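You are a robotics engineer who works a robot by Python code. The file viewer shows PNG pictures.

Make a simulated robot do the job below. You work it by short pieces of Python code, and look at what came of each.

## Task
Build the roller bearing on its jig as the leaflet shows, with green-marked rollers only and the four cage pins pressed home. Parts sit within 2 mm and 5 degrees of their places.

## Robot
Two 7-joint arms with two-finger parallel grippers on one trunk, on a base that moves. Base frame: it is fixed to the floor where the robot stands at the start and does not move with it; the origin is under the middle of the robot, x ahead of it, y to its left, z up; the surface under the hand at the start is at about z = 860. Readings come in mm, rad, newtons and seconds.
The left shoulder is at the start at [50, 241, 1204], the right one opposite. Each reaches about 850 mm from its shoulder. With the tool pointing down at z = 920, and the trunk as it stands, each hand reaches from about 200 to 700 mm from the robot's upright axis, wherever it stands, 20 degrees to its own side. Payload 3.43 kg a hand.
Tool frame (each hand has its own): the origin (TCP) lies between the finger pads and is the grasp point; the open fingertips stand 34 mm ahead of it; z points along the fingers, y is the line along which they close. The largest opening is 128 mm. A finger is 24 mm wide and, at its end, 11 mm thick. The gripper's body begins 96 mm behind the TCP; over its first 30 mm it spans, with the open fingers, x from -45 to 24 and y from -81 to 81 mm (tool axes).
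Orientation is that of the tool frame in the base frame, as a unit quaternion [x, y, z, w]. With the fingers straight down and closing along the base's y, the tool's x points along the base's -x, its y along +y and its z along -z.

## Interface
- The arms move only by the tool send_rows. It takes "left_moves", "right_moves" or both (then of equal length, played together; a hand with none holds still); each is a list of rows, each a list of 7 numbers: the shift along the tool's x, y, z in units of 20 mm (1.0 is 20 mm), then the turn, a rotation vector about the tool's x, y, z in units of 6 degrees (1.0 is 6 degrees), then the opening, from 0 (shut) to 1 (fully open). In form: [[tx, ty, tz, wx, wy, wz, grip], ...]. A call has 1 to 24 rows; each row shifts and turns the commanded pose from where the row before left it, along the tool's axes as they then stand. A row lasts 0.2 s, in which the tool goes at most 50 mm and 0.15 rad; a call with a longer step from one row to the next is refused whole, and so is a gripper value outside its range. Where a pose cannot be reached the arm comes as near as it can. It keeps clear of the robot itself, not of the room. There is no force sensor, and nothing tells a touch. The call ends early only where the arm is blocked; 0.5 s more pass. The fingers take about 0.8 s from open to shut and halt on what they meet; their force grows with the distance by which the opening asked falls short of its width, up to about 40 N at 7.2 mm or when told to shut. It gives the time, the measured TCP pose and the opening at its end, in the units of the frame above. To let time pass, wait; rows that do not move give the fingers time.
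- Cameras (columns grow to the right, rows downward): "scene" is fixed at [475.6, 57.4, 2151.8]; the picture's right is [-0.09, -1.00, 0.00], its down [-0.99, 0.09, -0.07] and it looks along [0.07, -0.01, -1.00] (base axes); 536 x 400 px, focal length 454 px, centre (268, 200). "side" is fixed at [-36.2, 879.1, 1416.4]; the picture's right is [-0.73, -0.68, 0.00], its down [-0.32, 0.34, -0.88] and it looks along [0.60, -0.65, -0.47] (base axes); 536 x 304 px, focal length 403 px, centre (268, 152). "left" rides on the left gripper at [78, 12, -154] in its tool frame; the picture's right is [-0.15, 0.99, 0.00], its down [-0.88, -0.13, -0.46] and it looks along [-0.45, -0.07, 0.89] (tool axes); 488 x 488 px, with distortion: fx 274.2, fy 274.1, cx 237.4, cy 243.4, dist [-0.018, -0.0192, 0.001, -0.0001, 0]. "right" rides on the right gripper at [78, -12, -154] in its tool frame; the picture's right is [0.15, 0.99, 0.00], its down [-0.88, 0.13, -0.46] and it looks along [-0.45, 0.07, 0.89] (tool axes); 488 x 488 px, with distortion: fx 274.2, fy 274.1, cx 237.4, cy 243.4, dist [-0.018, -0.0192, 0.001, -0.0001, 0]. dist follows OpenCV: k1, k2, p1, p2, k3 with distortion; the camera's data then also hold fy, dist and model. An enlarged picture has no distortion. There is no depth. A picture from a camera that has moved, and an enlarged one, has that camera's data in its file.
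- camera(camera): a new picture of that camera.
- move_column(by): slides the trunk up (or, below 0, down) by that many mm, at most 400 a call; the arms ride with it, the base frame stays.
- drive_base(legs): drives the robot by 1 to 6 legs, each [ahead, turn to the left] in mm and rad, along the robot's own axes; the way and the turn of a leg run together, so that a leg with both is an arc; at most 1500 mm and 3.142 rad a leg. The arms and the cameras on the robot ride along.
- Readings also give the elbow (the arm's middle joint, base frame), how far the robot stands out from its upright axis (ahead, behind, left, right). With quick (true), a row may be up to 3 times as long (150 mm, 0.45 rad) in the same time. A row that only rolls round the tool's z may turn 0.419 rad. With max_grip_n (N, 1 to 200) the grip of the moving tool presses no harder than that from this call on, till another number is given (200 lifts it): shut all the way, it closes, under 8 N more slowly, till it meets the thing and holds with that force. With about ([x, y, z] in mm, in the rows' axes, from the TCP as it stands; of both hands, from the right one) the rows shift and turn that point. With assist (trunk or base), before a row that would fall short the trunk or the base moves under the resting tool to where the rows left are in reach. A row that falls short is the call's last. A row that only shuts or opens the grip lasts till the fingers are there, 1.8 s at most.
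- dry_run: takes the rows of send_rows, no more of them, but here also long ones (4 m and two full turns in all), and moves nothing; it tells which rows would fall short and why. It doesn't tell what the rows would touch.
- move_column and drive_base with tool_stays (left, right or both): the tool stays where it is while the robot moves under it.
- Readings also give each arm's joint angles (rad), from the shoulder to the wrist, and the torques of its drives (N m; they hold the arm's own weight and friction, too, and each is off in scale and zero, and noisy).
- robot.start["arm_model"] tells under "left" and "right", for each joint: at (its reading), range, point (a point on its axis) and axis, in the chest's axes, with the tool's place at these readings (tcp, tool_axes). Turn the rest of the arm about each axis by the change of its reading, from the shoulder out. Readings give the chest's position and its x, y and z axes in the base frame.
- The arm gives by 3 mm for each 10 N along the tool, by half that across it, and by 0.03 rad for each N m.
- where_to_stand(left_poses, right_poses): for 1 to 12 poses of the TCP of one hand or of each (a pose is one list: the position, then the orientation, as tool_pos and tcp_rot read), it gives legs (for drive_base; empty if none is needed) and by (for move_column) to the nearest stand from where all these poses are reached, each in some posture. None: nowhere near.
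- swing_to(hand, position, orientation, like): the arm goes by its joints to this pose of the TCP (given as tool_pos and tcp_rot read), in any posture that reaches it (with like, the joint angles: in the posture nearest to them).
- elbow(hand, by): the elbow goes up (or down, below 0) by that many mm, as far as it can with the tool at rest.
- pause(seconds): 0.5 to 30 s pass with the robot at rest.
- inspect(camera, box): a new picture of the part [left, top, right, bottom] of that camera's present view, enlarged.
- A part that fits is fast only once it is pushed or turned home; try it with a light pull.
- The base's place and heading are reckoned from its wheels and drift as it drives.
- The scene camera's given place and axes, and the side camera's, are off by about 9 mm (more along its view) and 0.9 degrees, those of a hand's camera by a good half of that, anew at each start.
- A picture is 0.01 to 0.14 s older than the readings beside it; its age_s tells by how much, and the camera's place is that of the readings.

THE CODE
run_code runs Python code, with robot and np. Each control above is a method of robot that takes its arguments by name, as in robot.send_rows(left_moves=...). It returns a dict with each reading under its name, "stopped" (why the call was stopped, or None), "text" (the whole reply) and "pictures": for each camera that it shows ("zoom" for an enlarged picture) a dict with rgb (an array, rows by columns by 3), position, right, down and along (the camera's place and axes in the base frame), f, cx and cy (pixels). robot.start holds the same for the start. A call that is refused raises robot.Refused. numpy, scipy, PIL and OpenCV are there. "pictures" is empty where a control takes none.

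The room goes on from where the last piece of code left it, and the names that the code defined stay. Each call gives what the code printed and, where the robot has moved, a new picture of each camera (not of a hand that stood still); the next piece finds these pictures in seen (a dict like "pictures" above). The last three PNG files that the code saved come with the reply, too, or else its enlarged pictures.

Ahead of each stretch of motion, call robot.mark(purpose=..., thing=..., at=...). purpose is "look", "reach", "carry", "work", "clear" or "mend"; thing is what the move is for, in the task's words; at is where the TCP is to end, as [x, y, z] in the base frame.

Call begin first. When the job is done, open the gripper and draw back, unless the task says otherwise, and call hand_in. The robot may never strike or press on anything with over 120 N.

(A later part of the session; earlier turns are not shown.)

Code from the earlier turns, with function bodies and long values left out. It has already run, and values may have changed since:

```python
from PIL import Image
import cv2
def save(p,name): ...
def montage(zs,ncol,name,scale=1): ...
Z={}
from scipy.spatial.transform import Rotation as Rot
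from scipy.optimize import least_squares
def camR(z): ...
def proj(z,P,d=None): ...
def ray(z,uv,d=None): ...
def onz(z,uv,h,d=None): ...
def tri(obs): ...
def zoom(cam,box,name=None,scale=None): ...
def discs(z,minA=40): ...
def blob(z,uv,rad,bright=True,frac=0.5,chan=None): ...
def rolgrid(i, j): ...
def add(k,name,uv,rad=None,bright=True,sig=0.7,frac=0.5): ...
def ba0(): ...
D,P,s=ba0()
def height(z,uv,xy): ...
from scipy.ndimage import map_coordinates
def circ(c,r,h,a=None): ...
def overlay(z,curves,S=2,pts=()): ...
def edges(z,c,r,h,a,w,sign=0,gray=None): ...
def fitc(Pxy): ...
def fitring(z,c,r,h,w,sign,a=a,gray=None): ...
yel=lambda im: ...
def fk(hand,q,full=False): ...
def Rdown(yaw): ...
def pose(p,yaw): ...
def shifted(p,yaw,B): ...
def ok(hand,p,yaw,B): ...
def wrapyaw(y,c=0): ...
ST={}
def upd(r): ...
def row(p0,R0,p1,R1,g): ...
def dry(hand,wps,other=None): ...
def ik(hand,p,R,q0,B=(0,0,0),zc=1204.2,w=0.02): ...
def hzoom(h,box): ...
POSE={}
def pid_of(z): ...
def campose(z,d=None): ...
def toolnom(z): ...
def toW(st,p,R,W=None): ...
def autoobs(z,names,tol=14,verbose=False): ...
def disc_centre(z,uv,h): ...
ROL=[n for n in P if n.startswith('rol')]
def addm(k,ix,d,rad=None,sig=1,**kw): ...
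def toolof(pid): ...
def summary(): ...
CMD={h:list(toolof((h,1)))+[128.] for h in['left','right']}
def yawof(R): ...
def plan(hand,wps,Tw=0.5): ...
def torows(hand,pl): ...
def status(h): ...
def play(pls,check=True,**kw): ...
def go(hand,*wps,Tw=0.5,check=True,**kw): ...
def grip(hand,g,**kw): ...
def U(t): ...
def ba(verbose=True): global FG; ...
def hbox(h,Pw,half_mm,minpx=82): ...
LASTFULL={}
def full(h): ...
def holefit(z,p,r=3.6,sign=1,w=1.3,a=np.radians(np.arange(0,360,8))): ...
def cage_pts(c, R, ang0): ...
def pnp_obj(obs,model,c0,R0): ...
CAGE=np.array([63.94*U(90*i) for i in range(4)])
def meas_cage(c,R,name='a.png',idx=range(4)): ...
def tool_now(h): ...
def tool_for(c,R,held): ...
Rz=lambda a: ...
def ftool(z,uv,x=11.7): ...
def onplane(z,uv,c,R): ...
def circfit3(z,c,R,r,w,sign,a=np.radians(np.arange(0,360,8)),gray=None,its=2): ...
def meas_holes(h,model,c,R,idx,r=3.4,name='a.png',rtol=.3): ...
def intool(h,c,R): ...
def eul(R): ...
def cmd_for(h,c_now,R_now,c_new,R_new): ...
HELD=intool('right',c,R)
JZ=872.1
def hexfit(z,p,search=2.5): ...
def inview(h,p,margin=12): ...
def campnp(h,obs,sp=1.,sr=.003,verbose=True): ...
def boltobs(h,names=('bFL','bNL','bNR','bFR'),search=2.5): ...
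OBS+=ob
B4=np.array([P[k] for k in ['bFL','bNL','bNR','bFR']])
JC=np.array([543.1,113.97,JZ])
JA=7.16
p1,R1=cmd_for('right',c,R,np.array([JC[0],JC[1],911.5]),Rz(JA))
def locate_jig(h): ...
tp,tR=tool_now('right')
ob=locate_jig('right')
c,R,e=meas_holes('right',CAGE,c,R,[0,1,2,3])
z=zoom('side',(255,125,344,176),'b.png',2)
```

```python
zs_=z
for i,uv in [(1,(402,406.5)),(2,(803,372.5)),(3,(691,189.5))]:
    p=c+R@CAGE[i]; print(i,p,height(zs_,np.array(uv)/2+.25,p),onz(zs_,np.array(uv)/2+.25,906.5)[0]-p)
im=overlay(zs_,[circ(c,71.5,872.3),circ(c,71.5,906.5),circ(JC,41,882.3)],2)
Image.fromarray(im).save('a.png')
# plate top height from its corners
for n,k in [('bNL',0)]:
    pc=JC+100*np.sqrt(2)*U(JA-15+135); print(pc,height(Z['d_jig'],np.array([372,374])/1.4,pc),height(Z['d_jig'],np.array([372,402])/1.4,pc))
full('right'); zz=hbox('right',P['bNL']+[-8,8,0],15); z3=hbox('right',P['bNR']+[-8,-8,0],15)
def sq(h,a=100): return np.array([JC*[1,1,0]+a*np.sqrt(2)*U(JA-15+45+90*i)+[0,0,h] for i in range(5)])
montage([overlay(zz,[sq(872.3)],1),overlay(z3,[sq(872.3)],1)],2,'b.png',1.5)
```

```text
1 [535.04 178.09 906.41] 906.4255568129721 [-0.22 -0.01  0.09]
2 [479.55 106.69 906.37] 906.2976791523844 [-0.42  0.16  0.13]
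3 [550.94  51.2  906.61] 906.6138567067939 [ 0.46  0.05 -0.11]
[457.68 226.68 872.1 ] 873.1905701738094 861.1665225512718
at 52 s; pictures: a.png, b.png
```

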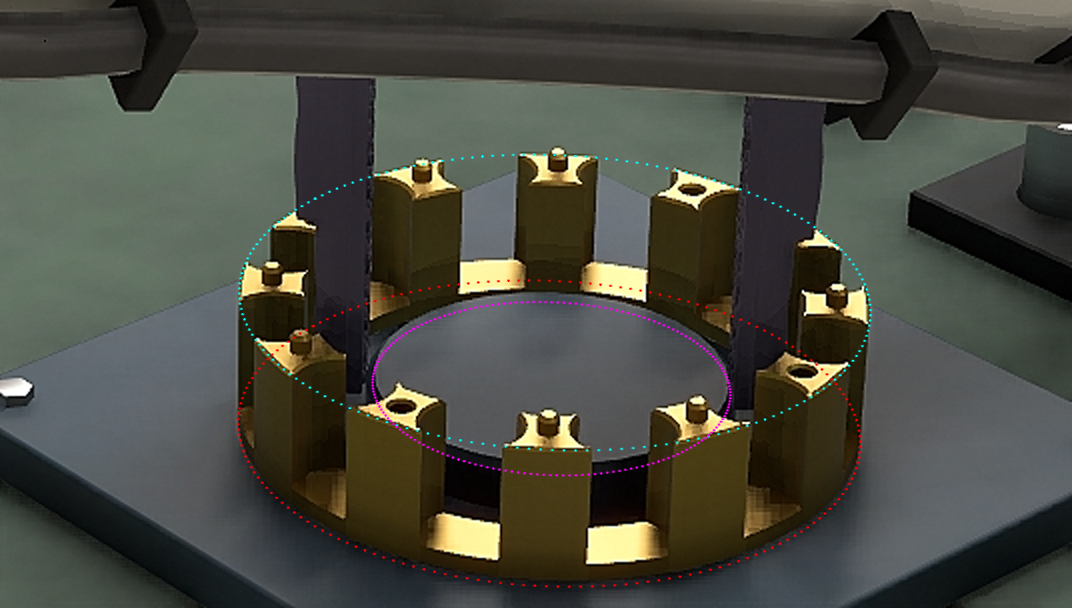

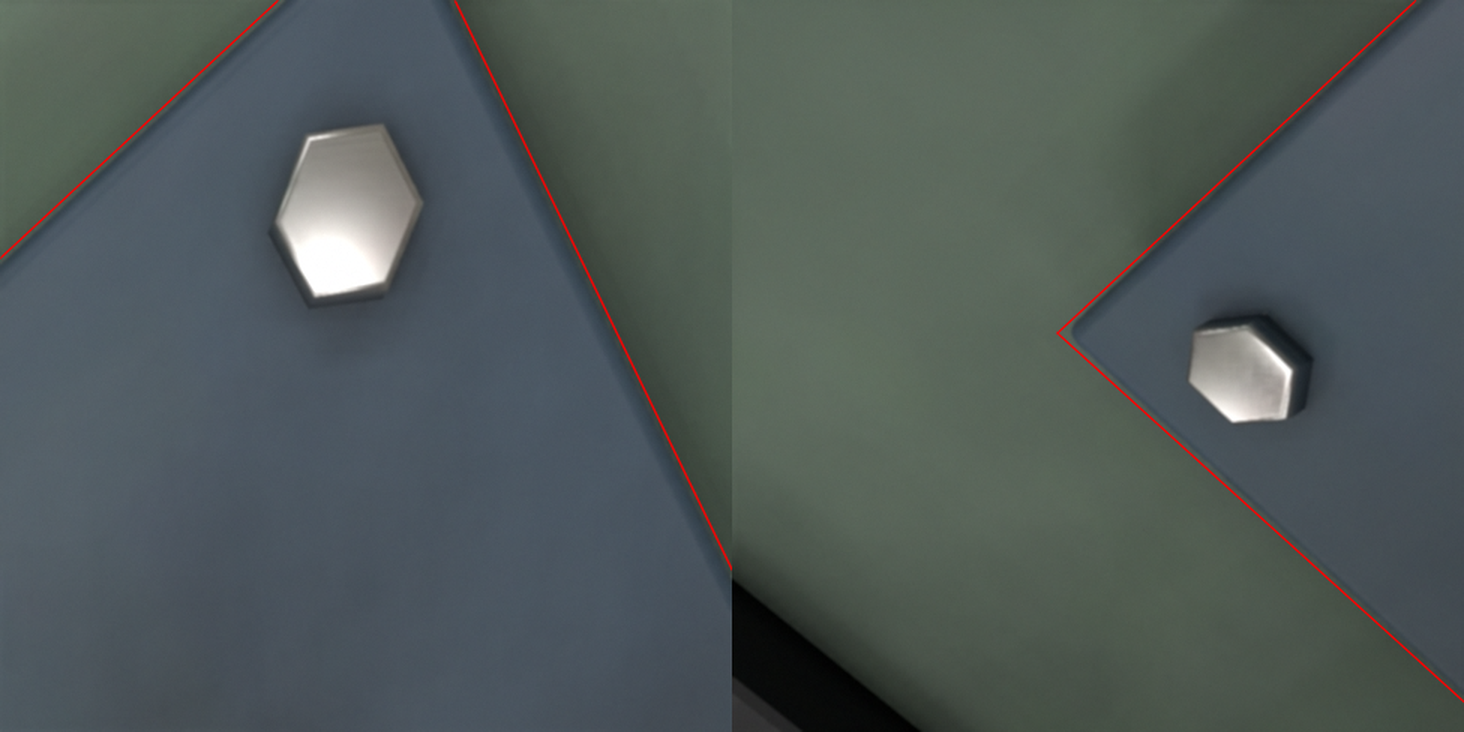

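```python
v=onz(z3,np.array([1291-732,371])/1.5,P['bNR'][2])[0]; print('plate top',height(z3,np.array([1312-732,358])/1.5,v))
c,R,e=meas_holes('right',CAGE,c,R,[1,2,3]); print(c,eul(R))
CC=np.array([543.0,114.75,906.5]); CA=7.16
for i in range(4): P['k%d'%i]=CC+63.94*U(CA+90*i)
TRAY=set(ROL); grn=lambda im: im[...,1]-im[...,0]
def locate_tray(h,skip=()):
    full(h); obs=[]
    names=[n for n in TRAY if n not in skip and inview(h,P[n],18)]
    names.sort(key=lambda n:np.linalg.norm(P[n][:2]-CMD[h][0][:2]))
    done=set()
    for n in names:
        if n in done: continue
        z=hbox(h,P[n],60)
        for o in autoobs(z,[m for m in names if m not in done],tol=5): obs.append((o[0],o[1],o[2],.4)); done.add(o[1])
        done.add(n)
    campnp(h,obs); return obs
def disc_in_tool(h,zt,guess=(0,0),name=None):
    tp,tR=tool_now(h); p=tp+tR@[guess[0],guess[1],zt]; z=hbox(h,p,15); Rp=tR@np.diag([1,-1,-1])
    ds=[d for d in discs(z,1500)]; u0=proj(z,p)[0]; d=min(ds,key=lambda d:np.hypot(*(d[1]-u0)))
    q=p+Rp@onplane(z,d[1],p,Rp)[0]
    q,r,res,E=circfit3(z,q,Rp,7.7,1.0,-1,gray=grn)
    if name: Image.fromarray(overlay(z,[q+np.array([Rp@(r*U(t)) for t in range(0,360,10)])],1)).save(name)
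    return tR.T@(q-tp),r,res,d[0]
ROLZ=P['rol00'][2]; GD=12.
def to_roller(n,yaw,zlift=958,first=None):
    p=P[n]; robot.mark(purpose='reach',thing='green roller',at=[p[0],p[1],ROLZ-GD+34])
    cur=CMD['right'][0]
    go('right',([cur[0],cur[1],zlift+14],None,first,130),([p[0],p[1],zlift+8],yaw,29,220),([p[0],p[1],ROLZ+34+8],None,None,120),([p[0],p[1],ROLZ-GD+34],None,None,60),Tw=.45)
pl=plan('right',[([542,116.5,972],None,80,130),([*P['rol10'][:2],966],-37.84,29,220),([*P['rol10'][:2],ROLZ+42],None,None,120),([*P['rol10'][:2],ROLZ+22],None,None,60)],.45)
for p,Rr,g in pl: print(p,round(yawof(Rr)),round(g))
```

```text
plate top 872.3484000757551
[543.01 114.71 906.58] [-0.04 -0.08  7.18]
[542.08 116.54 926.09] -53 80
[542.06 116.53 941.96] -53 80
[539.2  108.49 960.89] -52 78
[530.63  84.14 969.85] -50 71
[517.19  45.94 969.66] -47 60
[503.16   6.02 968.34] -44 49
[489.71 -32.22 966.11] -40 38
[481.12 -56.64 956.37] -39 31
[478.27 -64.77 940.67] -38 29
[478.27 -64.77 925.6 ] -38 29
[478.27 -64.77 918.03] -38 29
[478.27 -64.77 915.39] -38 29
at 52 s; pictures: a.png
```

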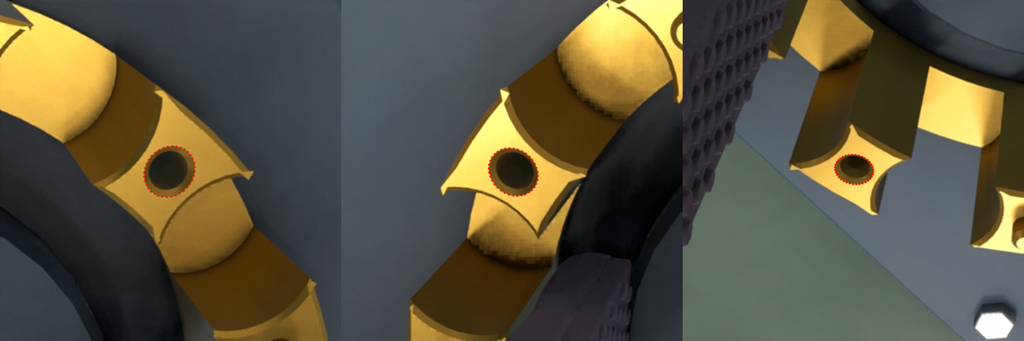

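```python
to_roller('rol10',-37.84,first=80)
ob=locate_tray('right'); tp,tR=tool_now('right'); print('model in tool',tR.T@(P['rol10']-tp))
zt=(tR.T@(P['rol10']-tp))[2]; print(disc_in_tool('right',zt,name='a.png'))
zd_=[o[0] for o in OBS if o[1]=='dN' and pid_of(o[0])==('right',8)][0]
ims=[overlay(zd_,[circ(P['dN'],2.3,h)[::5] for h in (872.3,873.4)],4)[800:1250,800:1300]]
zb_=[o[0] for o in OBS if o[1]=='dR' and pid_of(o[0])==('right',8)][0]
ims.append(overlay(zb_,[circ(P['dR'],2.3,h)[::5] for h in (872.3,873.4)],4)[750:1200,800:1300])
montage(ims,2,'b.png',1.5)
```

```text
right read [477.  -63.5 914.1] cmd [478.27 -64.77 915.39] diff [-1.27  1.27 -1.29] rot [ 0.11 -0.04 -0.08] open 29.4 q [ 1.8   0.75 -2.02  2.13 -1.58  1.24 -1.19] t 55.2
pnp n=6 shift [ 0.28 -1.03  0.65] [-0.06  0.05  0.05] res 0.51 tool-cmd [-0.93  1.13 -0.51]
model in tool [-1.38 -0.35 21.48]
(array([-1.44, -0.35, 21.48]), np.float64(7.402198842717377), np.float64(0.016733108201314018), 'g')
at 55 s; pictures: scene, right, side, a.png, b.png
```

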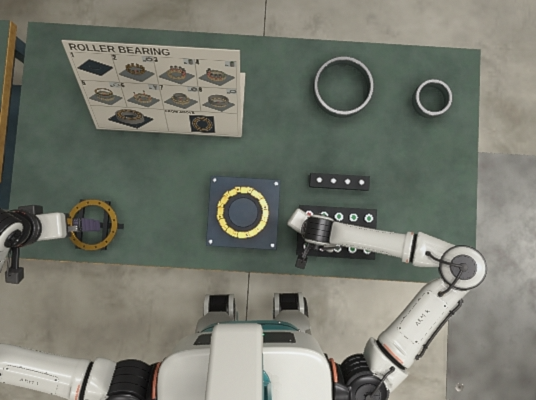

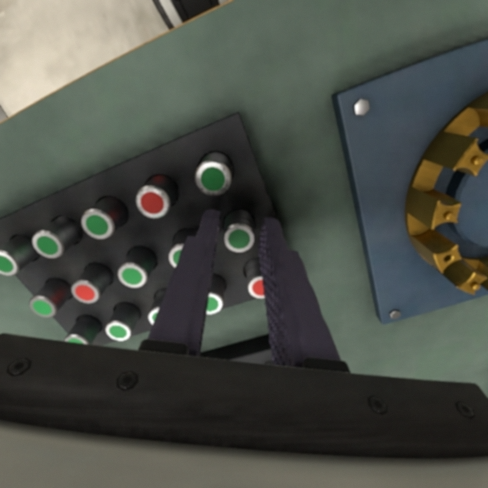

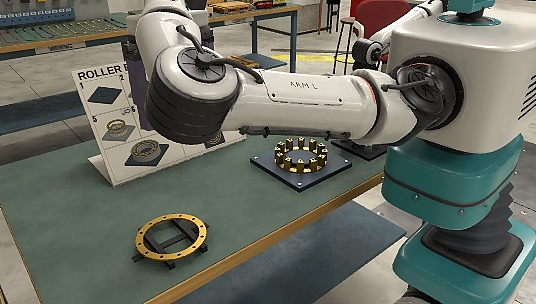

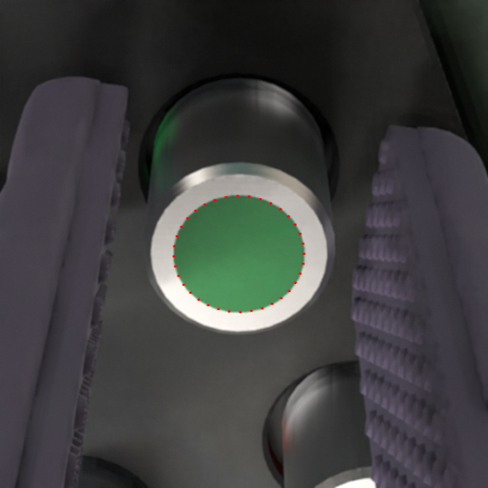

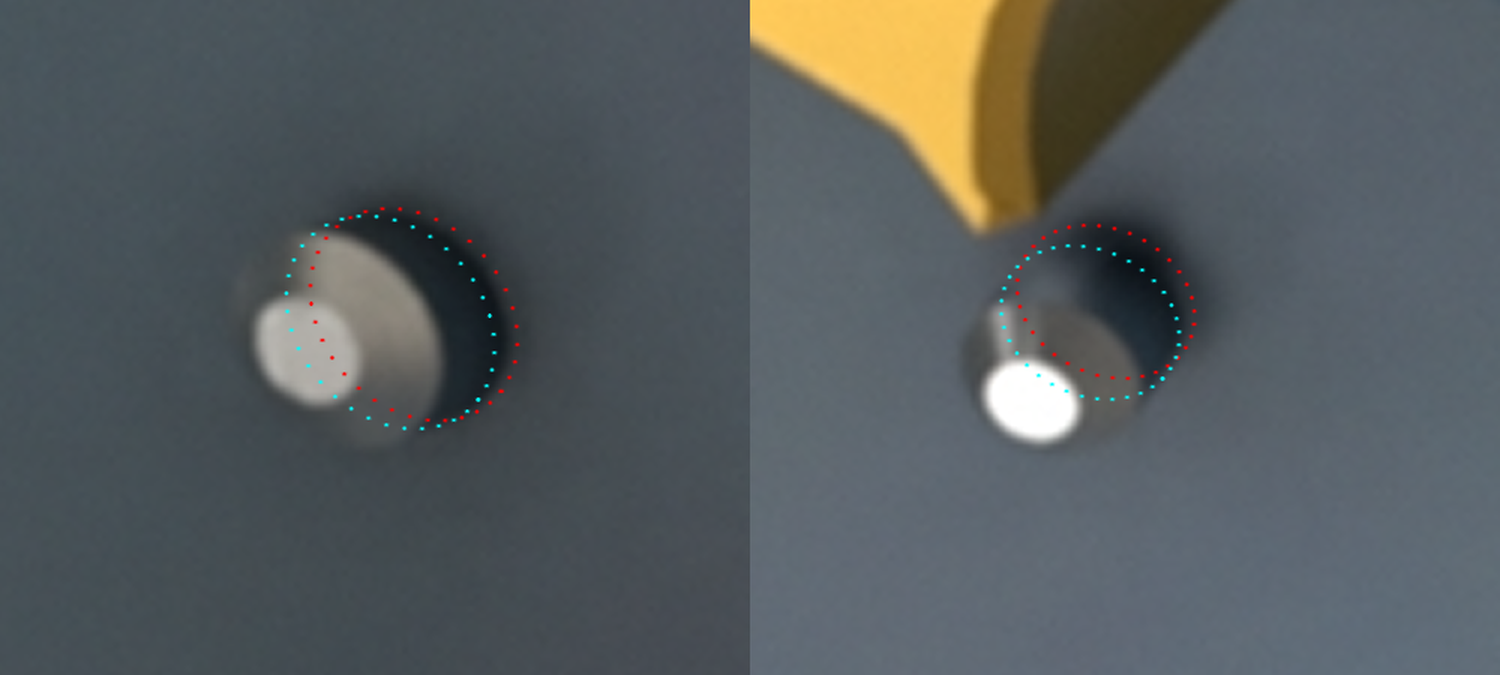

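```python
def holeobs(h,names,r=3.4):
    out=[]
    for n in names:
        if not inview(h,P[n]): continue
        p=P[n]; z=hbox(h,p,15); uv=proj(z,p)[0]; C,Rc=campose(z); s=z['f']/((p-C)@Rc[:,2])
        # skip what the fingers hide
        u,v=int(uv[0]),int(uv[1]); w=int(5*s); pa=z['rgb'][max(v-w,0):v+w,max(u-w,0):u+w].astype(int)
        if ((pa[...,2]>pa[...,1]+3)&(pa[...,0]>pa[...,1])).mean()>.03: continue
        try:
            b,A=blob(z,uv,int(6*s),bright=False); q=onz(z,b,p[2])[0]; q,rr,res,E=circfit3(z,q,np.eye(3),r,1.3,1)
        except Exception as ex: continue
        if res<.06 and abs(rr-r)<.25: out.append((z,n,proj(z,q)[0],.7))
    return out
def locate_cage(h,verbose=True):
    full(h); ob=holeobs(h,['k0','k1','k2','k3']); bo=boltobs(h); campnp(h,ob+[(o[0],o[1],o[2],1.5) for o in bo],verbose=verbose); return ob,bo
def pocket(k): return CC+63.94*U(CA-105+30*k)
HOV=3.0; RL=28.5
def carry_roller(n,k,yaw,zt,xt):
    grip('right',18.5); TRAY.discard(n)
    q=pocket(k); Rt=Rdown(yaw); q=q-Rt@[xt,-.3,0]; cur=CMD['right'][0]; zh=CC[2]+HOV+RL+zt
    robot.mark(purpose='carry',thing='green roller',at=[q[0],q[1],CC[2]-.7+zt])
    go('right',([cur[0],cur[1],cur[2]+16],None,None,70),([cur[0],cur[1],zh+24],None,None,150),([q[0],q[1],zh+20],yaw,None,220),([q[0],q[1],zh],None,None,60),Tw=.45)
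def hover_meas(k,zt,name='a.png'):
    ob,bo=locate_cage('right'); t,r,res,col=disc_in_tool('right',zt,name=name); tp,tR=tool_now('right')
    top=tp+tR@t; bot=top+tR[:,2]*RL; err=pocket(k)-bot
    print('holes',len(ob),'bolts',len(bo),'disc',t,round(r,3),round(res,3),col,'bottom',bot,'err',err,'tilt',np.degrees(tR[:2,2]))
    return err,top
carry_roller('rol10',5,-37.84,zt,-1.44)
err,top=hover_meas(5,zt)
z=zoom('side',(255,125,344,176),'b.png',2)
```

```text
right read [477.  -63.6 914.1] cmd [478.27 -64.77 915.39] diff [-1.27  1.17 -1.29] rot [ 0.11 -0.04 -0.08] open 21.3 q [ 1.8   0.75 -2.02  2.13 -1.58  1.24 -1.18] t 55.9
right read [579.9 166.4 960.7] cmd [581.27 166.37 959.48] diff [-1.37  0.03  1.22] rot [ 0.11 -0.04 -0.08] open 21.3 q [ 1.74 -0.04 -1.82  1.28 -1.33  1.37 -1.25] t 58.8
pnp n=7 shift [ 0.69  0.03 -0.31] [-0.11 -0.02  0.03] res 0.91 tool-cmd [0.13 0.18 0.99]
Traceback (most recent call last):
  File "code41", line 30, in <module>
    err,top=hover_meas(5,zt)
            ~~~~~~~~~~^^^^^^
  File "code41", line 25, in hover_meas
    ob,bo=locate_cage('right'); t,r,res,col=disc_in_tool('right',zt,name=name); tp,tR=tool_now('right')
                                            ~~~~~~~~~~~~^^^^^^^^^^^^^^^^^^^^^^
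  File "code39", line 20, in disc_in_tool
    ds=[d for d in discs(z,1500)]; u0=proj(z,p)[0]; d=min(ds,key=lambda d:np.hypot(*(d[1]-u0)))
                                                      ~~~^^^^^^^^^^^^^^^^^^^^^^^^^^^^^^^^^^^^^^
ValueError: min() iterable argument is empty
at 59 s; pictures: scene, right, side, 377_zoom.png, 378_zoom.png, 379_zoom.png
```

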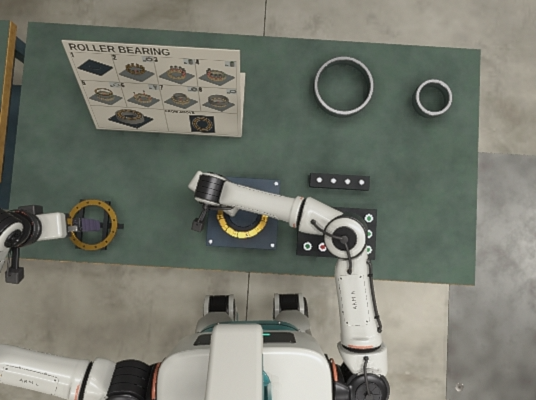

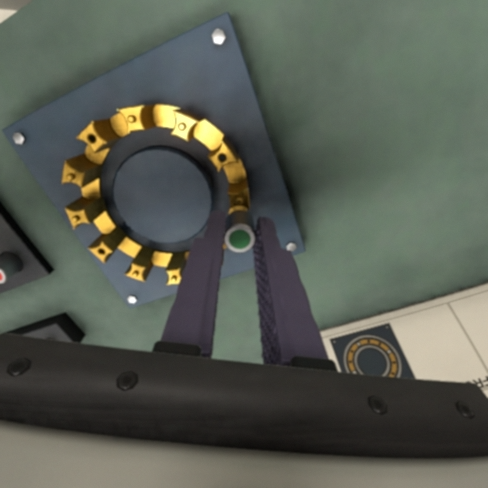

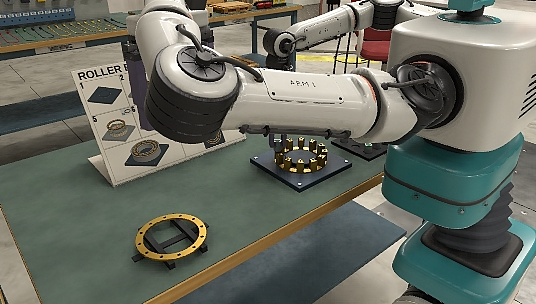

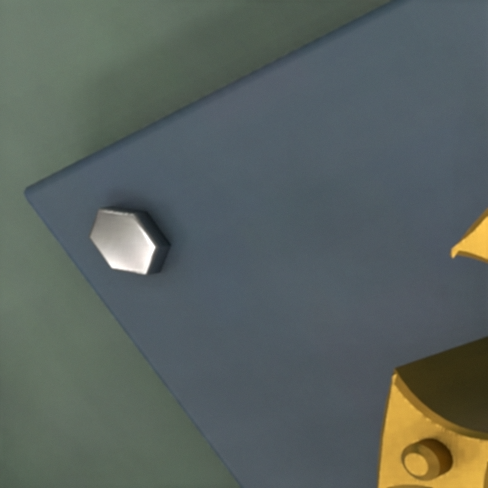

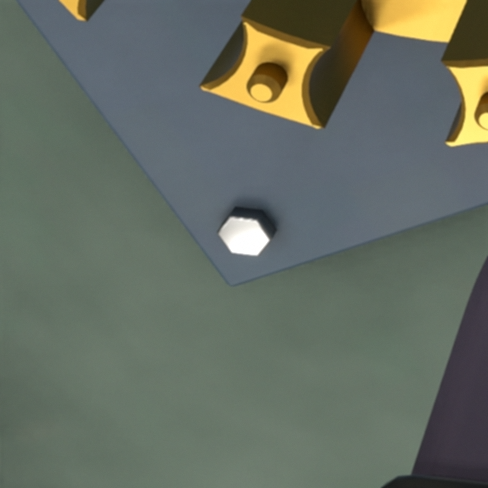

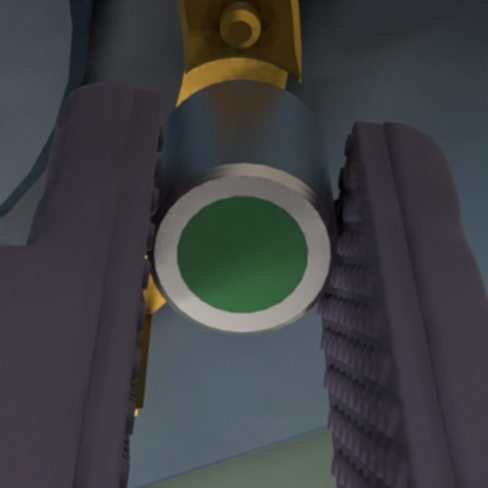

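```python
def disc_in_tool(h,zt,guess=(0,0),name=None):
    global ZD
    tp,tR=tool_now(h); p=tp+tR@[guess[0],guess[1],zt]; z=hbox(h,p,15); ZD=z; Rp=tR@np.diag([1,-1,-1])
    im=z['rgb'].astype(float); m=(im[...,1]>1.4*im[...,0])&(im[...,1]>1.2*im[...,2])&(im[...,1]>35)
    n,lab,st,cen=cv2.connectedComponentsWithStats(m.astype(np.uint8)); u0=proj(z,p)[0]
    i=min([j for j in range(1,n) if st[j,4]>3000],key=lambda j:np.hypot(*(cen[j]-u0)))
    q=p+Rp@onplane(z,cen[i]+.5,p,Rp)[0]
    q,r,res,E=circfit3(z,q,Rp,7.4,1.0,1,gray=lambda im:im[...,0])
    if name: Image.fromarray(overlay(z,[q+np.array([Rp@(r*U(t)) for t in range(0,360,10)])],1)).save(name)
    return tR.T@(q-tp),r,res,'g'
err,top=hover_meas(5,zt)
tp,tR=tool_now('right')
montage([overlay(ZD,[circ(top,10.9,top[2]-1)[::4],circ(top+tR[:,2]*27,10.9,top[2]-27)[::4],circ(top+tR[:,2]*28.5,10.9,top[2]-28.5)[::4],circ(pocket(5),11.7,CC[2]-.8)[::4]],2)],1,'a.png')
z=zoom('side',(255,125,344,176),'b.png',2)
```

```text
pnp n=7 shift [ 0.64 -0.04 -0.24] [-0.09 -0.03  0.04] res 0.76 tool-cmd [0.1  0.17 1.05]
holes 3 bolts 4 disc [-1.47  0.05 21.48] 7.451 0.018 g bottom [582.67 165.67 910.56] err [-0.45 -0.43 -4.06] tilt [0.13 0.  ]
at 59 s; pictures: a.png, b.png
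```

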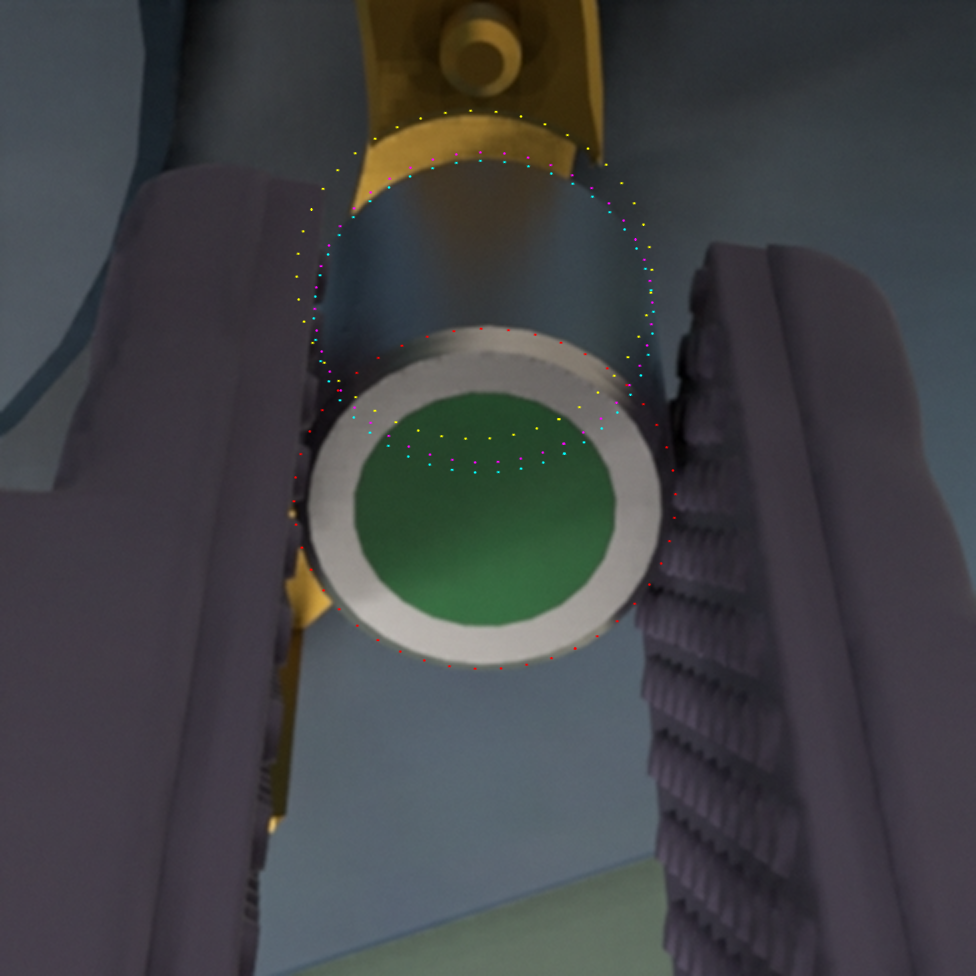

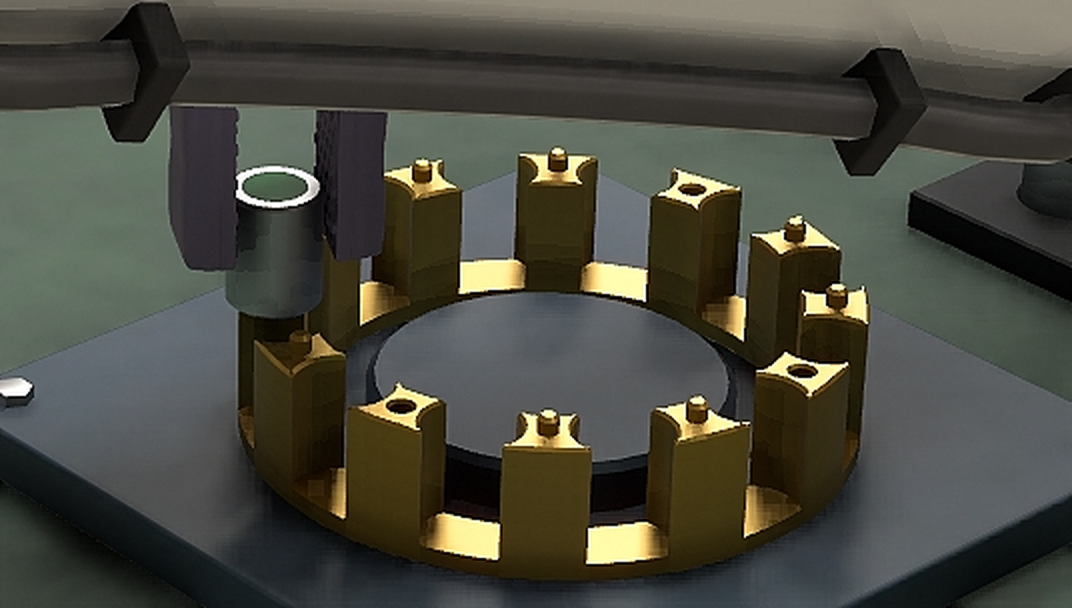

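```python
RL=28.
def insert(err,top,push=.8):
    cur=CMD['right'][0]; dz=top[2]-(CC[2]-1.0)
    p1=cur+[err[0],err[1],-2.0]
    go('right',(p1,None,None,12),(p1-[0,0,6],None,None,25),(cur+[err[0],err[1],-dz+3],None,None,55),(cur+[err[0],err[1],-dz-push],None,None,20),Tw=.3)
insert(err,top,3.0)
ob,bo=locate_cage('right'); t,r,res,col=disc_in_tool('right',zt,name='a.png'); tp,tR=tool_now('right'); print(t,r,tp+tR@t,pocket(5),ST['right']['tau'])
campnp('right',bo); c,R,e=meas_holes('right',CAGE,CC,Rz(CA),[1,2,3],name='c.png'); print(c,eul(R))
z=zoom('side',(255,125,344,176),'b.png',2)
```

```text
right read [580.9 166.7 927.7] cmd [580.82 165.94 922.93] diff [0.08 0.76 4.77] rot [ 0.11 -0.04 -0.08] open 21.3 q [ 1.68 -0.05 -1.86  1.27 -1.38  1.32 -1.25] t 60.7
pnp n=6 shift [ 0.02 -0.96 -0.41] [-0.02 -0.07 -0.03] res 1.22 tool-cmd [-0.02  0.18  4.15]
[-1.48  0.06 21.48] 7.452132017923363 [582.08 165.25 905.6 ] [582.22 165.25 906.5 ] [11.87  0.1   3.61 -2.02 -0.64 -0.54 -0.08]
pnp n=3 shift [ 0.35 -0.68 -0.23] [-0.09  0.01 -0.02] res 0.9 tool-cmd [0.12 0.28 4.28]
[543.12 114.88 907.  ] [ 0.04 -0.1   7.19]
at 61 s; pictures: scene, right, side, a.png, c.png, b.png
```

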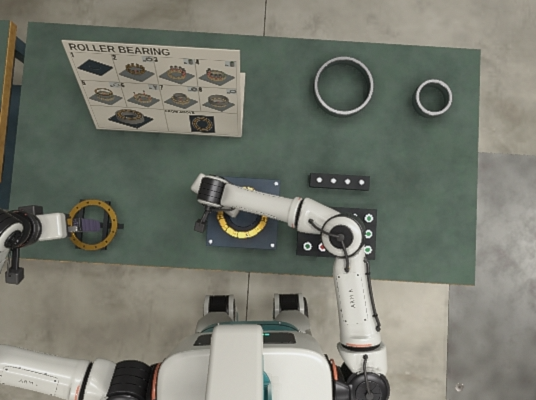

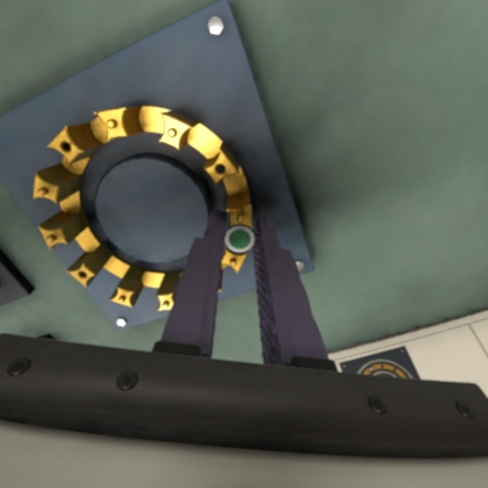

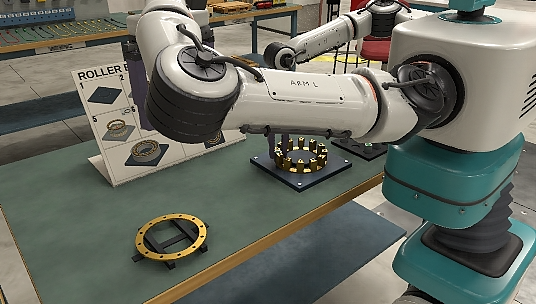

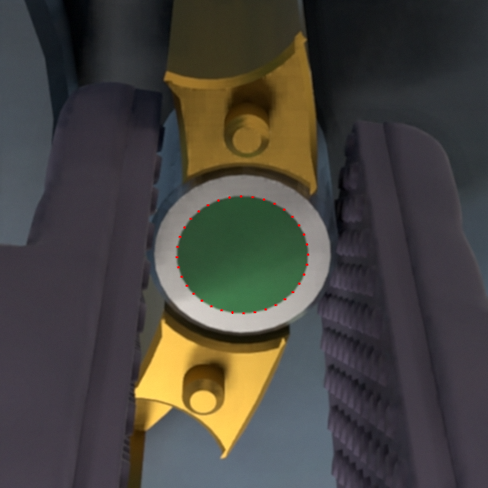

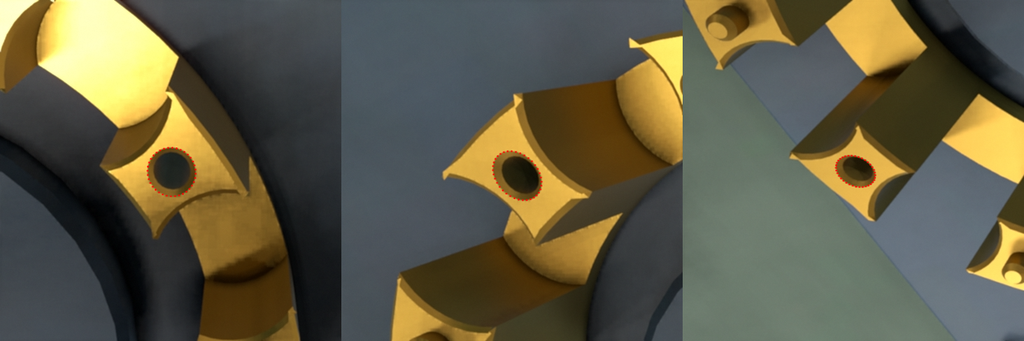

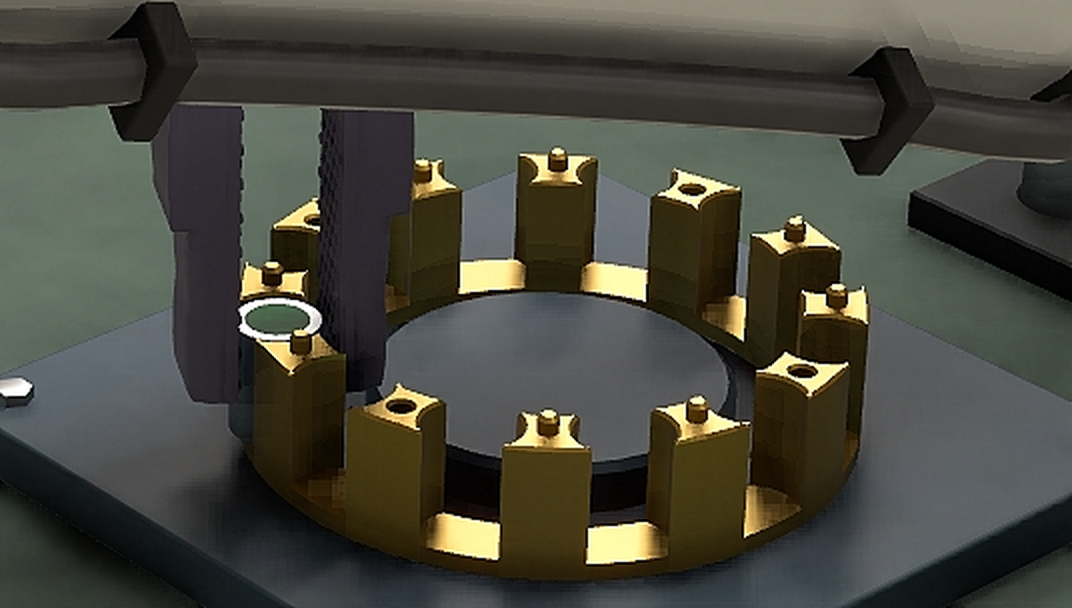

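```python
PLACED={5:'rol10'}
def release():
    robot.mark(purpose='clear',thing='green roller',at=list(CMD['right'][0]+[0,0,45])); grip('right',29)
def cycle(n,k,yaw):
    print('==',n,'->',k)
    to_roller(n,yaw)
    ob=locate_tray('right'); tp,tR=tool_now('right'); m=tR.T@(P[n]-tp); zt=m[2]
    t,r,res,_=disc_in_tool('right',zt); print('pick',m,t,round(r,3))
    assert abs(t[1])<2.0 and abs(t[0])<3.5 and abs(r-7.45)<.2 and abs(zt-22)<2.5
    carry_roller(n,k,yaw,zt,t[0])
    err,top=hover_meas(k,zt)
    assert np.hypot(*err[:2])<3.0 and abs(ST['right']['g']-21.3)<.6
    insert(err,top,.6)
    ob,bo=locate_cage('right'); t2,r,res,col=disc_in_tool('right',zt); tp,tR=tool_now('right'); e=tp+tR@t2-pocket(k); print('seated',e,round(r,3),t2)
    assert np.hypot(*e[:2])<1.2 and e[2]<-.2 and abs(r-7.45)<.06
    PLACED[k]=n; release(); return ZD
release()
zs=[cycle('rol00',4,-67.84)]
montage(zs,3,'a.png'); z=zoom('side',(255,125,344,176),'b.png',2)
```

```text
right read [580.  166.3 923.5] cmd [580.82 165.94 922.93] diff [-0.82  0.36  0.57] rot [ 0.11 -0.04 -0.08] open 29.1 q [ 1.67 -0.05 -1.86  1.27 -1.38  1.32 -1.25] t 61.6
== rol00 -> 4
right read [434.5 -59.4 914.7] cmd [434.62 -58.79 915.39] diff [-0.12 -0.61 -0.69] rot [0.06 0.1  0.01] open 29.1 q [ 1.85  0.75 -2.08  2.28 -1.62  1.2  -0.53] t 64.8
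pnp n=3 shift [ 0.79 -0.49 -0.85] [-0.03 -0.17 -0.55] res 4.91 tool-cmd [ 0.36 -0.78 -0.33]
pick [ 0.9  -0.06 21.67] [ 0.81  0.06 21.67] 7.398
right read [434.5 -59.3 914.7] cmd [434.62 -58.79 915.39] diff [-0.12 -0.51 -0.69] rot [0.06 0.1  0.01] open 21.1 q [ 1.85  0.75 -2.08  2.28 -1.62  1.2  -0.53] t 65.4
right read [603.6 138.6 956.2] cmd [602.8  138.23 959.17] diff [ 0.8   0.37 -2.97] rot [-0.03  0.16  0.01] open 21.1 q [ 1.75  0.01 -1.87  1.25 -1.31  1.35 -0.82] t 68.3
bolt bad bFR 0.4 0.24 0.13
pnp n=5 shift [-0.33  0.44  0.44] [0.05 0.17 0.01] res 0.53 tool-cmd [ 0.27  0.21 -2.23]
holes 2 bolts 3 disc [ 0.52 -0.02 21.67] 7.412 0.015 g bottom [602.6  138.85 907.27] err [-0.39  0.01 -0.77] tilt [-0.29 -0.08]
right read [602.8 139.8 927.8] cmd [602.41 138.25 928.8 ] diff [ 0.39  1.55 -1.  ] rot [0.06 0.1  0.01] open 21.1 q [ 1.7  -0.   -1.89  1.24 -1.34  1.31 -0.81] t 70.1
bolt bad bFR 0.5 0.12 0.05
pnp n=4 shift [ 0.34 -0.75 -0.23] [-0.02 -0.01 -0.01] res 0.44 tool-cmd [ 0.86  0.57 -0.4 ]
seated [0.8  0.39 0.23] 7.411 [ 0.52 -0.02 21.67]
Traceback (most recent call last):
  File "code44", line 19, in <module>
    zs=[cycle('rol00',4,-67.84)]
        ~~~~~^^^^^^^^^^^^^^^^^^
  File "code44", line 16, in cycle
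    assert np.hypot(*e[:2])<1.2 and e[2]<-.2 and abs(r-7.45)<.06
           ^^^^^^^^^^^^^^^^^^^^^^^^^^^^^^^^^^^^^^^^^^^^^^^^^^^^^
AssertionError
at 70 s; pictures: scene, right, side, a.png
```

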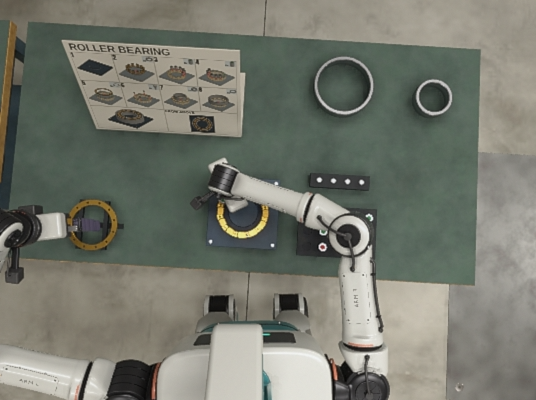

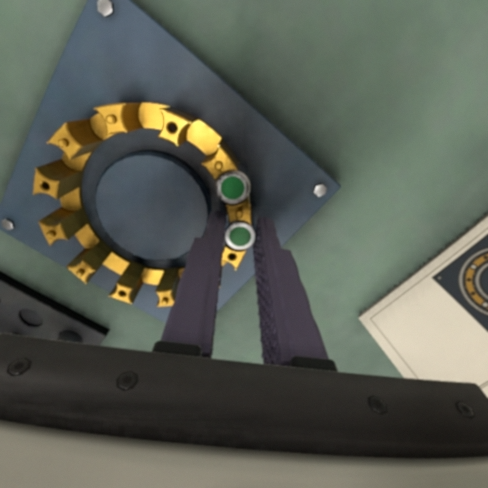

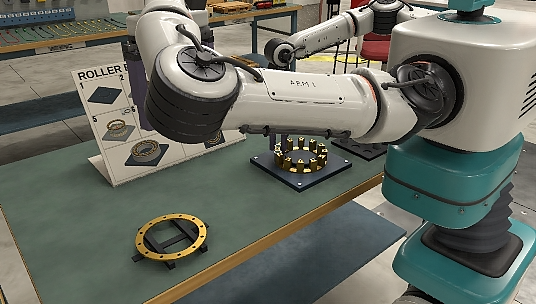

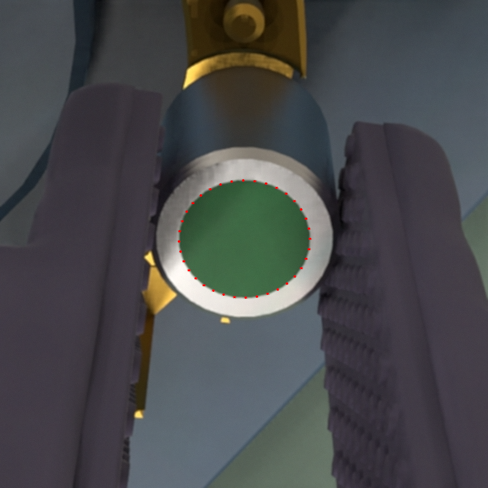

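```python
cur=CMD['right'][0]
go('right',(cur+[-.5,-.25,-2.0],None,None,15),Tw=.2)
ob,bo=locate_cage('right'); t2,r,res,col=disc_in_tool('right',21.67); tp,tR=tool_now('right'); print('seated',tp+tR@t2-pocket(4),r)
PLACED[4]='rol00'; release()
HOV=4.5
def insert(err,top,zt,push=1.2):
    cur=CMD['right'][0]; zend=CC[2]-1.0+zt-push
    xy=cur[:2]+err[:2]*.85; z1=cur[2]-min(2.5,max(top[2]-RL-CC[2],0.5))
    go('right',([*xy,z1],None,None,12),([*xy,z1-6],None,None,25),([*xy,zend+4],None,None,55),([*xy,zend],None,None,20),Tw=.3)
def cycle(n,k,yaw):
    print('==',n,'->',k)
    to_roller(n,yaw)
    ob=locate_tray('right'); tp,tR=tool_now('right'); m=tR.T@(P[n]-tp); zt=m[2]
    t,r,res,_=disc_in_tool('right',zt); print('pick',m,t,round(r,3))
    assert abs(t[1])<2.0 and abs(t[0])<3.5 and abs(r-7.42)<.15 and abs(zt-22)<3
    carry_roller(n,k,yaw,zt,t[0])
    err,top=hover_meas(k,zt,None)
    assert np.hypot(*err[:2])<3.0 and abs(ST['right']['g']-21.2)<.6
    insert(err,top,zt)
    ob,bo=locate_cage('right'); t2,r,res,col=disc_in_tool('right',zt); tp,tR=tool_now('right'); e=tp+tR@t2-pocket(k); print('seated',e,round(r,3),t2)
    assert np.hypot(*e[:2])<1.3 and e[2]<.3 and abs(r-7.42)<.07
    PLACED[k]=n; release(); return ZD
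zs=[cycle('rol11',3,-97.84)]
montage(zs,3,'a.png'); z=zoom('side',(255,125,344,176),'b.png',2)
```

```text
right read [602.6 139.7 927.6] cmd [601.91 138.   926.8 ] diff [0.69 1.7  0.8 ] rot [0.16 0.03 0.01] open 21.1 q [ 1.7  -0.   -1.89  1.25 -1.34  1.31 -0.81] t 70.8
bolt bad bFR 0.4 0.24 0.01
pnp n=4 shift [ 0.24 -1.03 -0.42] [ 0.02 -0.01 -0.02] res 0.49 tool-cmd [1.04 0.46 1.18]
seated [ 0.51  0.08 -0.19] 7.410839260555371
right read [601.6 136.9 925.7] cmd [601.91 138.   926.8 ] diff [-0.31 -1.1  -1.1 ] rot [0.16 0.03 0.01] open 29.2 q [ 1.7   0.   -1.9   1.25 -1.34  1.31 -0.81] t 71.6
== rol11 -> 3
right read [ 473.6 -106.4  915.9] cmd [ 472.56 -106.43  915.39] diff [1.04 0.03 0.51] rot [ 0.01  0.16 -0.03] open 29.2 q [ 1.9   0.86 -2.14  2.16 -1.56  1.2  -0.25] t 74.6
pnp n=5 shift [-0.04 -0.05 -0.97] [-0.17 -0.06 -0.13] res 8.0 tool-cmd [ 1.4   0.3  -0.67]
pick [-0.37 -1.29 21.34] [-0.45 -1.25 21.34] 7.318
right read [ 473.5 -106.4  915.8] cmd [ 472.56 -106.43  915.39] diff [0.94 0.03 0.41] rot [ 0.01  0.16 -0.03] open 21.3 q [ 1.9   0.86 -2.14  2.16 -1.56  1.2  -0.25] t 75.4
right read [606.2 106.2 959.4] cmd [606.7  106.43 960.34] diff [-0.5  -0.23 -0.94] rot [ 0.09  0.08 -0.03] open 21.3 q [ 1.79  0.09 -1.91  1.33 -1.27  1.32 -0.32] t 78.3
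bolt bad bFL 7.6 0.03 -0.32
pnp n=5 shift [-0.57 -0.    0.05] [ 0.02  0.02 -0.04] res 1.14 tool-cmd [-0.12  0.24 -1.17]
holes 2 bolts 3 disc [-0.61 -0.08 21.34] 7.349 0.018 g bottom [606.32 106.15 909.83] err [ 0.03 -0.12 -3.33] tilt [-0.11  0.08]
right read [606.8 105.9 928.2] cmd [606.72 106.32 925.64] diff [ 0.08 -0.42  2.56] rot [ 0.    0.   -0.03] open 21.3 q [ 1.75  0.07 -1.96  1.32 -1.29  1.26 -0.32] t 79.9
bolt bad bFL 7.5 0.04 -0.31
pnp n=5 shift [-0.88 -0.74  0.1 ] [0.05 0.03 0.05] res 0.66 tool-cmd [-0.24  0.27  2.4 ]
seated [-0.02 -0.03  0.2 ] 7.361 [-0.63 -0.09 21.34]
right read [606.8 107.4 925.4] cmd [606.72 106.32 925.64] diff [ 0.08  1.08 -0.24] rot [ 0.    0.   -0.03] open 29.2 q [ 1.75  0.07 -1.97  1.32 -1.29  1.25 -0.32] t 80.8
at 81 s; pictures: scene, right, side, a.png, b.png
```

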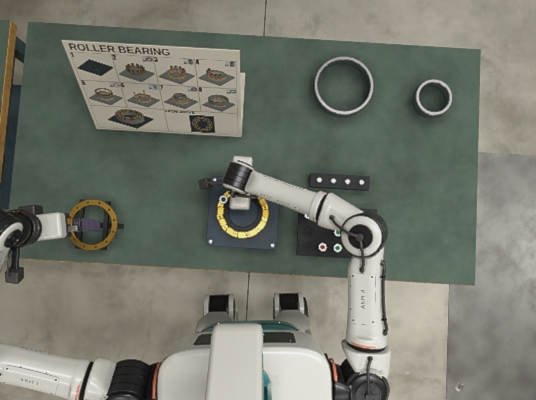

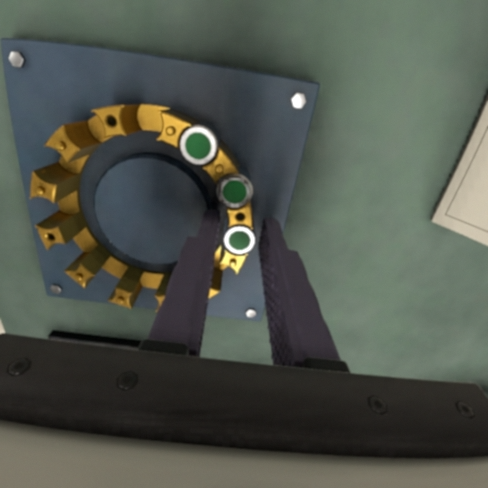

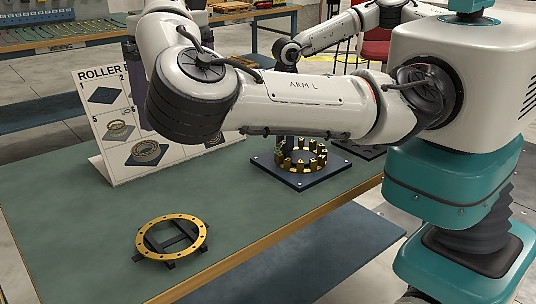

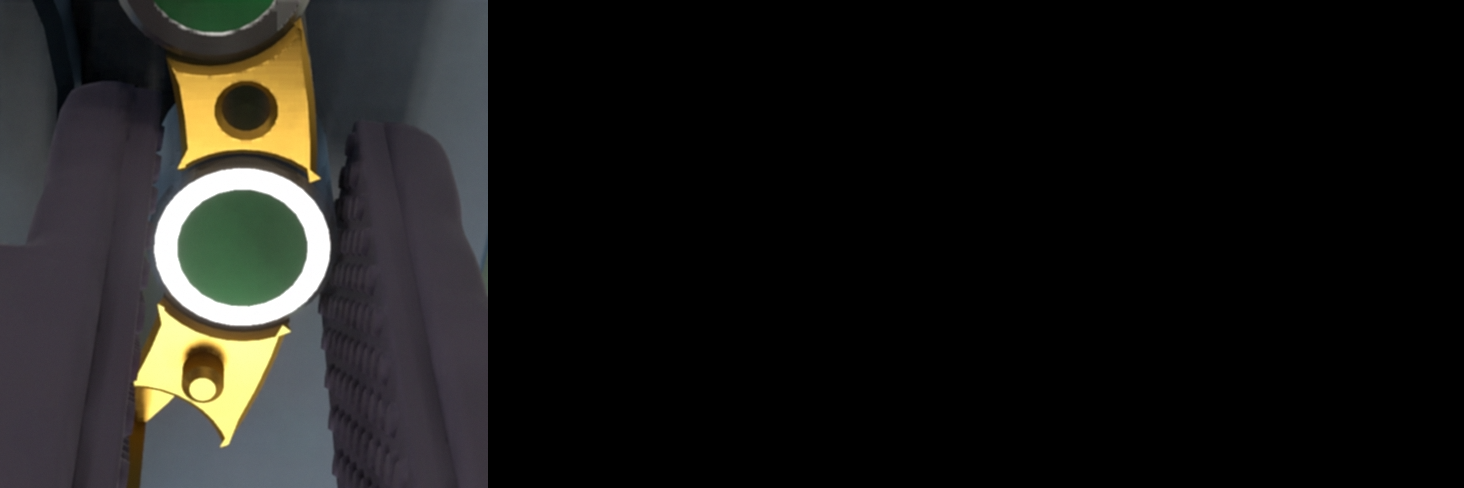

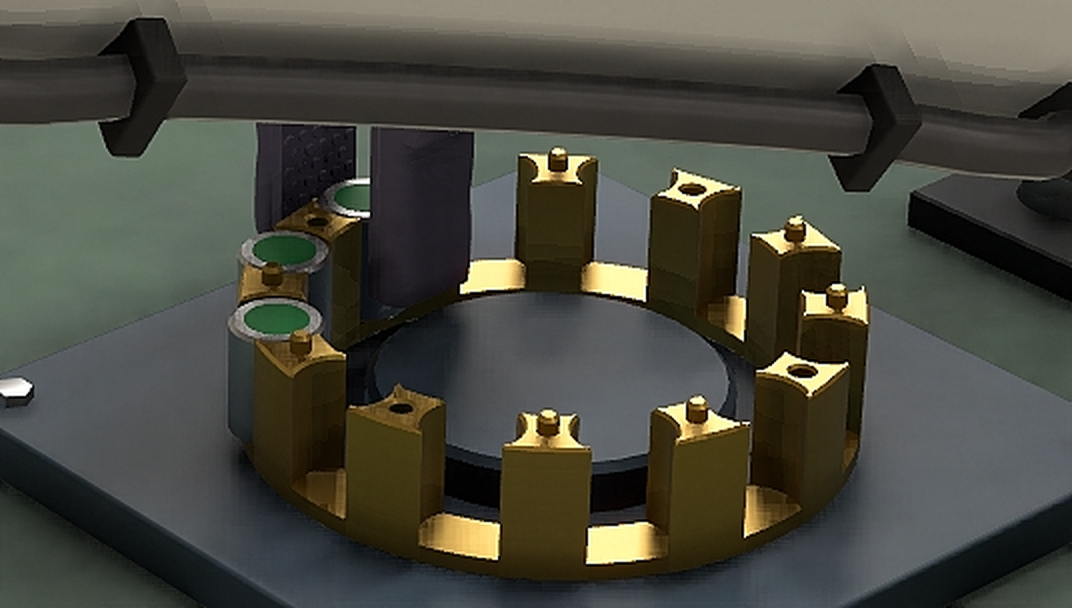

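```python
zs_=z
def discobs(h,p,z=None,r=7.42):
    if z is None: z=hbox(h,p,15)
    uv=proj(z,p)[0]; C,Rc=campose(z); s=z['f']/((p-C)@Rc[:,2]); im=z['rgb'].astype(float)
    mg=(im[...,1]>1.4*im[...,0])&(im[...,1]>1.2*im[...,2])&(im[...,1]>35); mr=(im[...,0]>1.8*im[...,1])&(im[...,0]>1.8*im[...,2])&(im[...,0]>60)&(im[...,1]<1.3*im[...,2]+8)
    n,lab,st,cen=cv2.connectedComponentsWithStats((mg|mr).astype(np.uint8)); js=[j for j in range(1,n) if st[j,4]>40*s*s and np.hypot(*(cen[j]-uv))<5*s]
    if not js: return None
    i=min(js,key=lambda j:np.hypot(*(cen[j]-uv))); q=onz(z,cen[i]+.5,p[2])[0]
    red=mr[lab==i].mean()>.5
    try: q,rr,res,E=circfit3(z,q,np.eye(3),r,1.0,1,gray=(lambda im:im[...,1]) if red else (lambda im:im[...,0]))
    except Exception: return None
    d=np.abs(np.hypot(*(onz(z,E,p[2])[:,:2]-q[:2]).T)-rr)
    if abs(rr-r)>.3 or len(E)<43 or (d>.25).mean()>.08: return None
    return z,proj(z,q)[0],q,rr,('r' if red else 'g')
ob,bo=locate_cage('right')
for k in (5,4):
    o=discobs('right',pocket(k)-[0,0,.5]); o2=discobs('side',pocket(k)-[0,0,.5],zs_)
    if o2 is None: o2=(zs_,np.array({5:(276,319),4:(282,250)}[k])/2+.25)
    print(k,tri([o[:2],o2[:2]])-pocket(k),o[3])
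def locate_tray(h,skip=()):
    full(h); obs=[]
    names=[n for n in TRAY if n not in skip and inview(h,P[n],20)]
    names.sort(key=lambda n:np.linalg.norm(P[n][:2]-CMD[h][0][:2]))
    for n in names:
        o=discobs(h,P[n])
        if o: obs.append((o[0],n,o[1],.8))
    obs+=boltobs(h)
    campnp(h,obs); return obs
```

```text
bolt bad bFL 7.6 0.05 -0.3
pnp n=4 shift [-0.39 -0.4  -0.52] [-0.04 -0.06  0.11] res 0.35 tool-cmd [-0.12  0.24 -0.96]
5 [-0.2   0.31 -0.24] 7.4291037339159605
4 [ 0.79  0.32 -0.26] 7.4137585921472
at 81 s; pictures: 499_zoom.png, 500_zoom.png, 501_zoom.png
```

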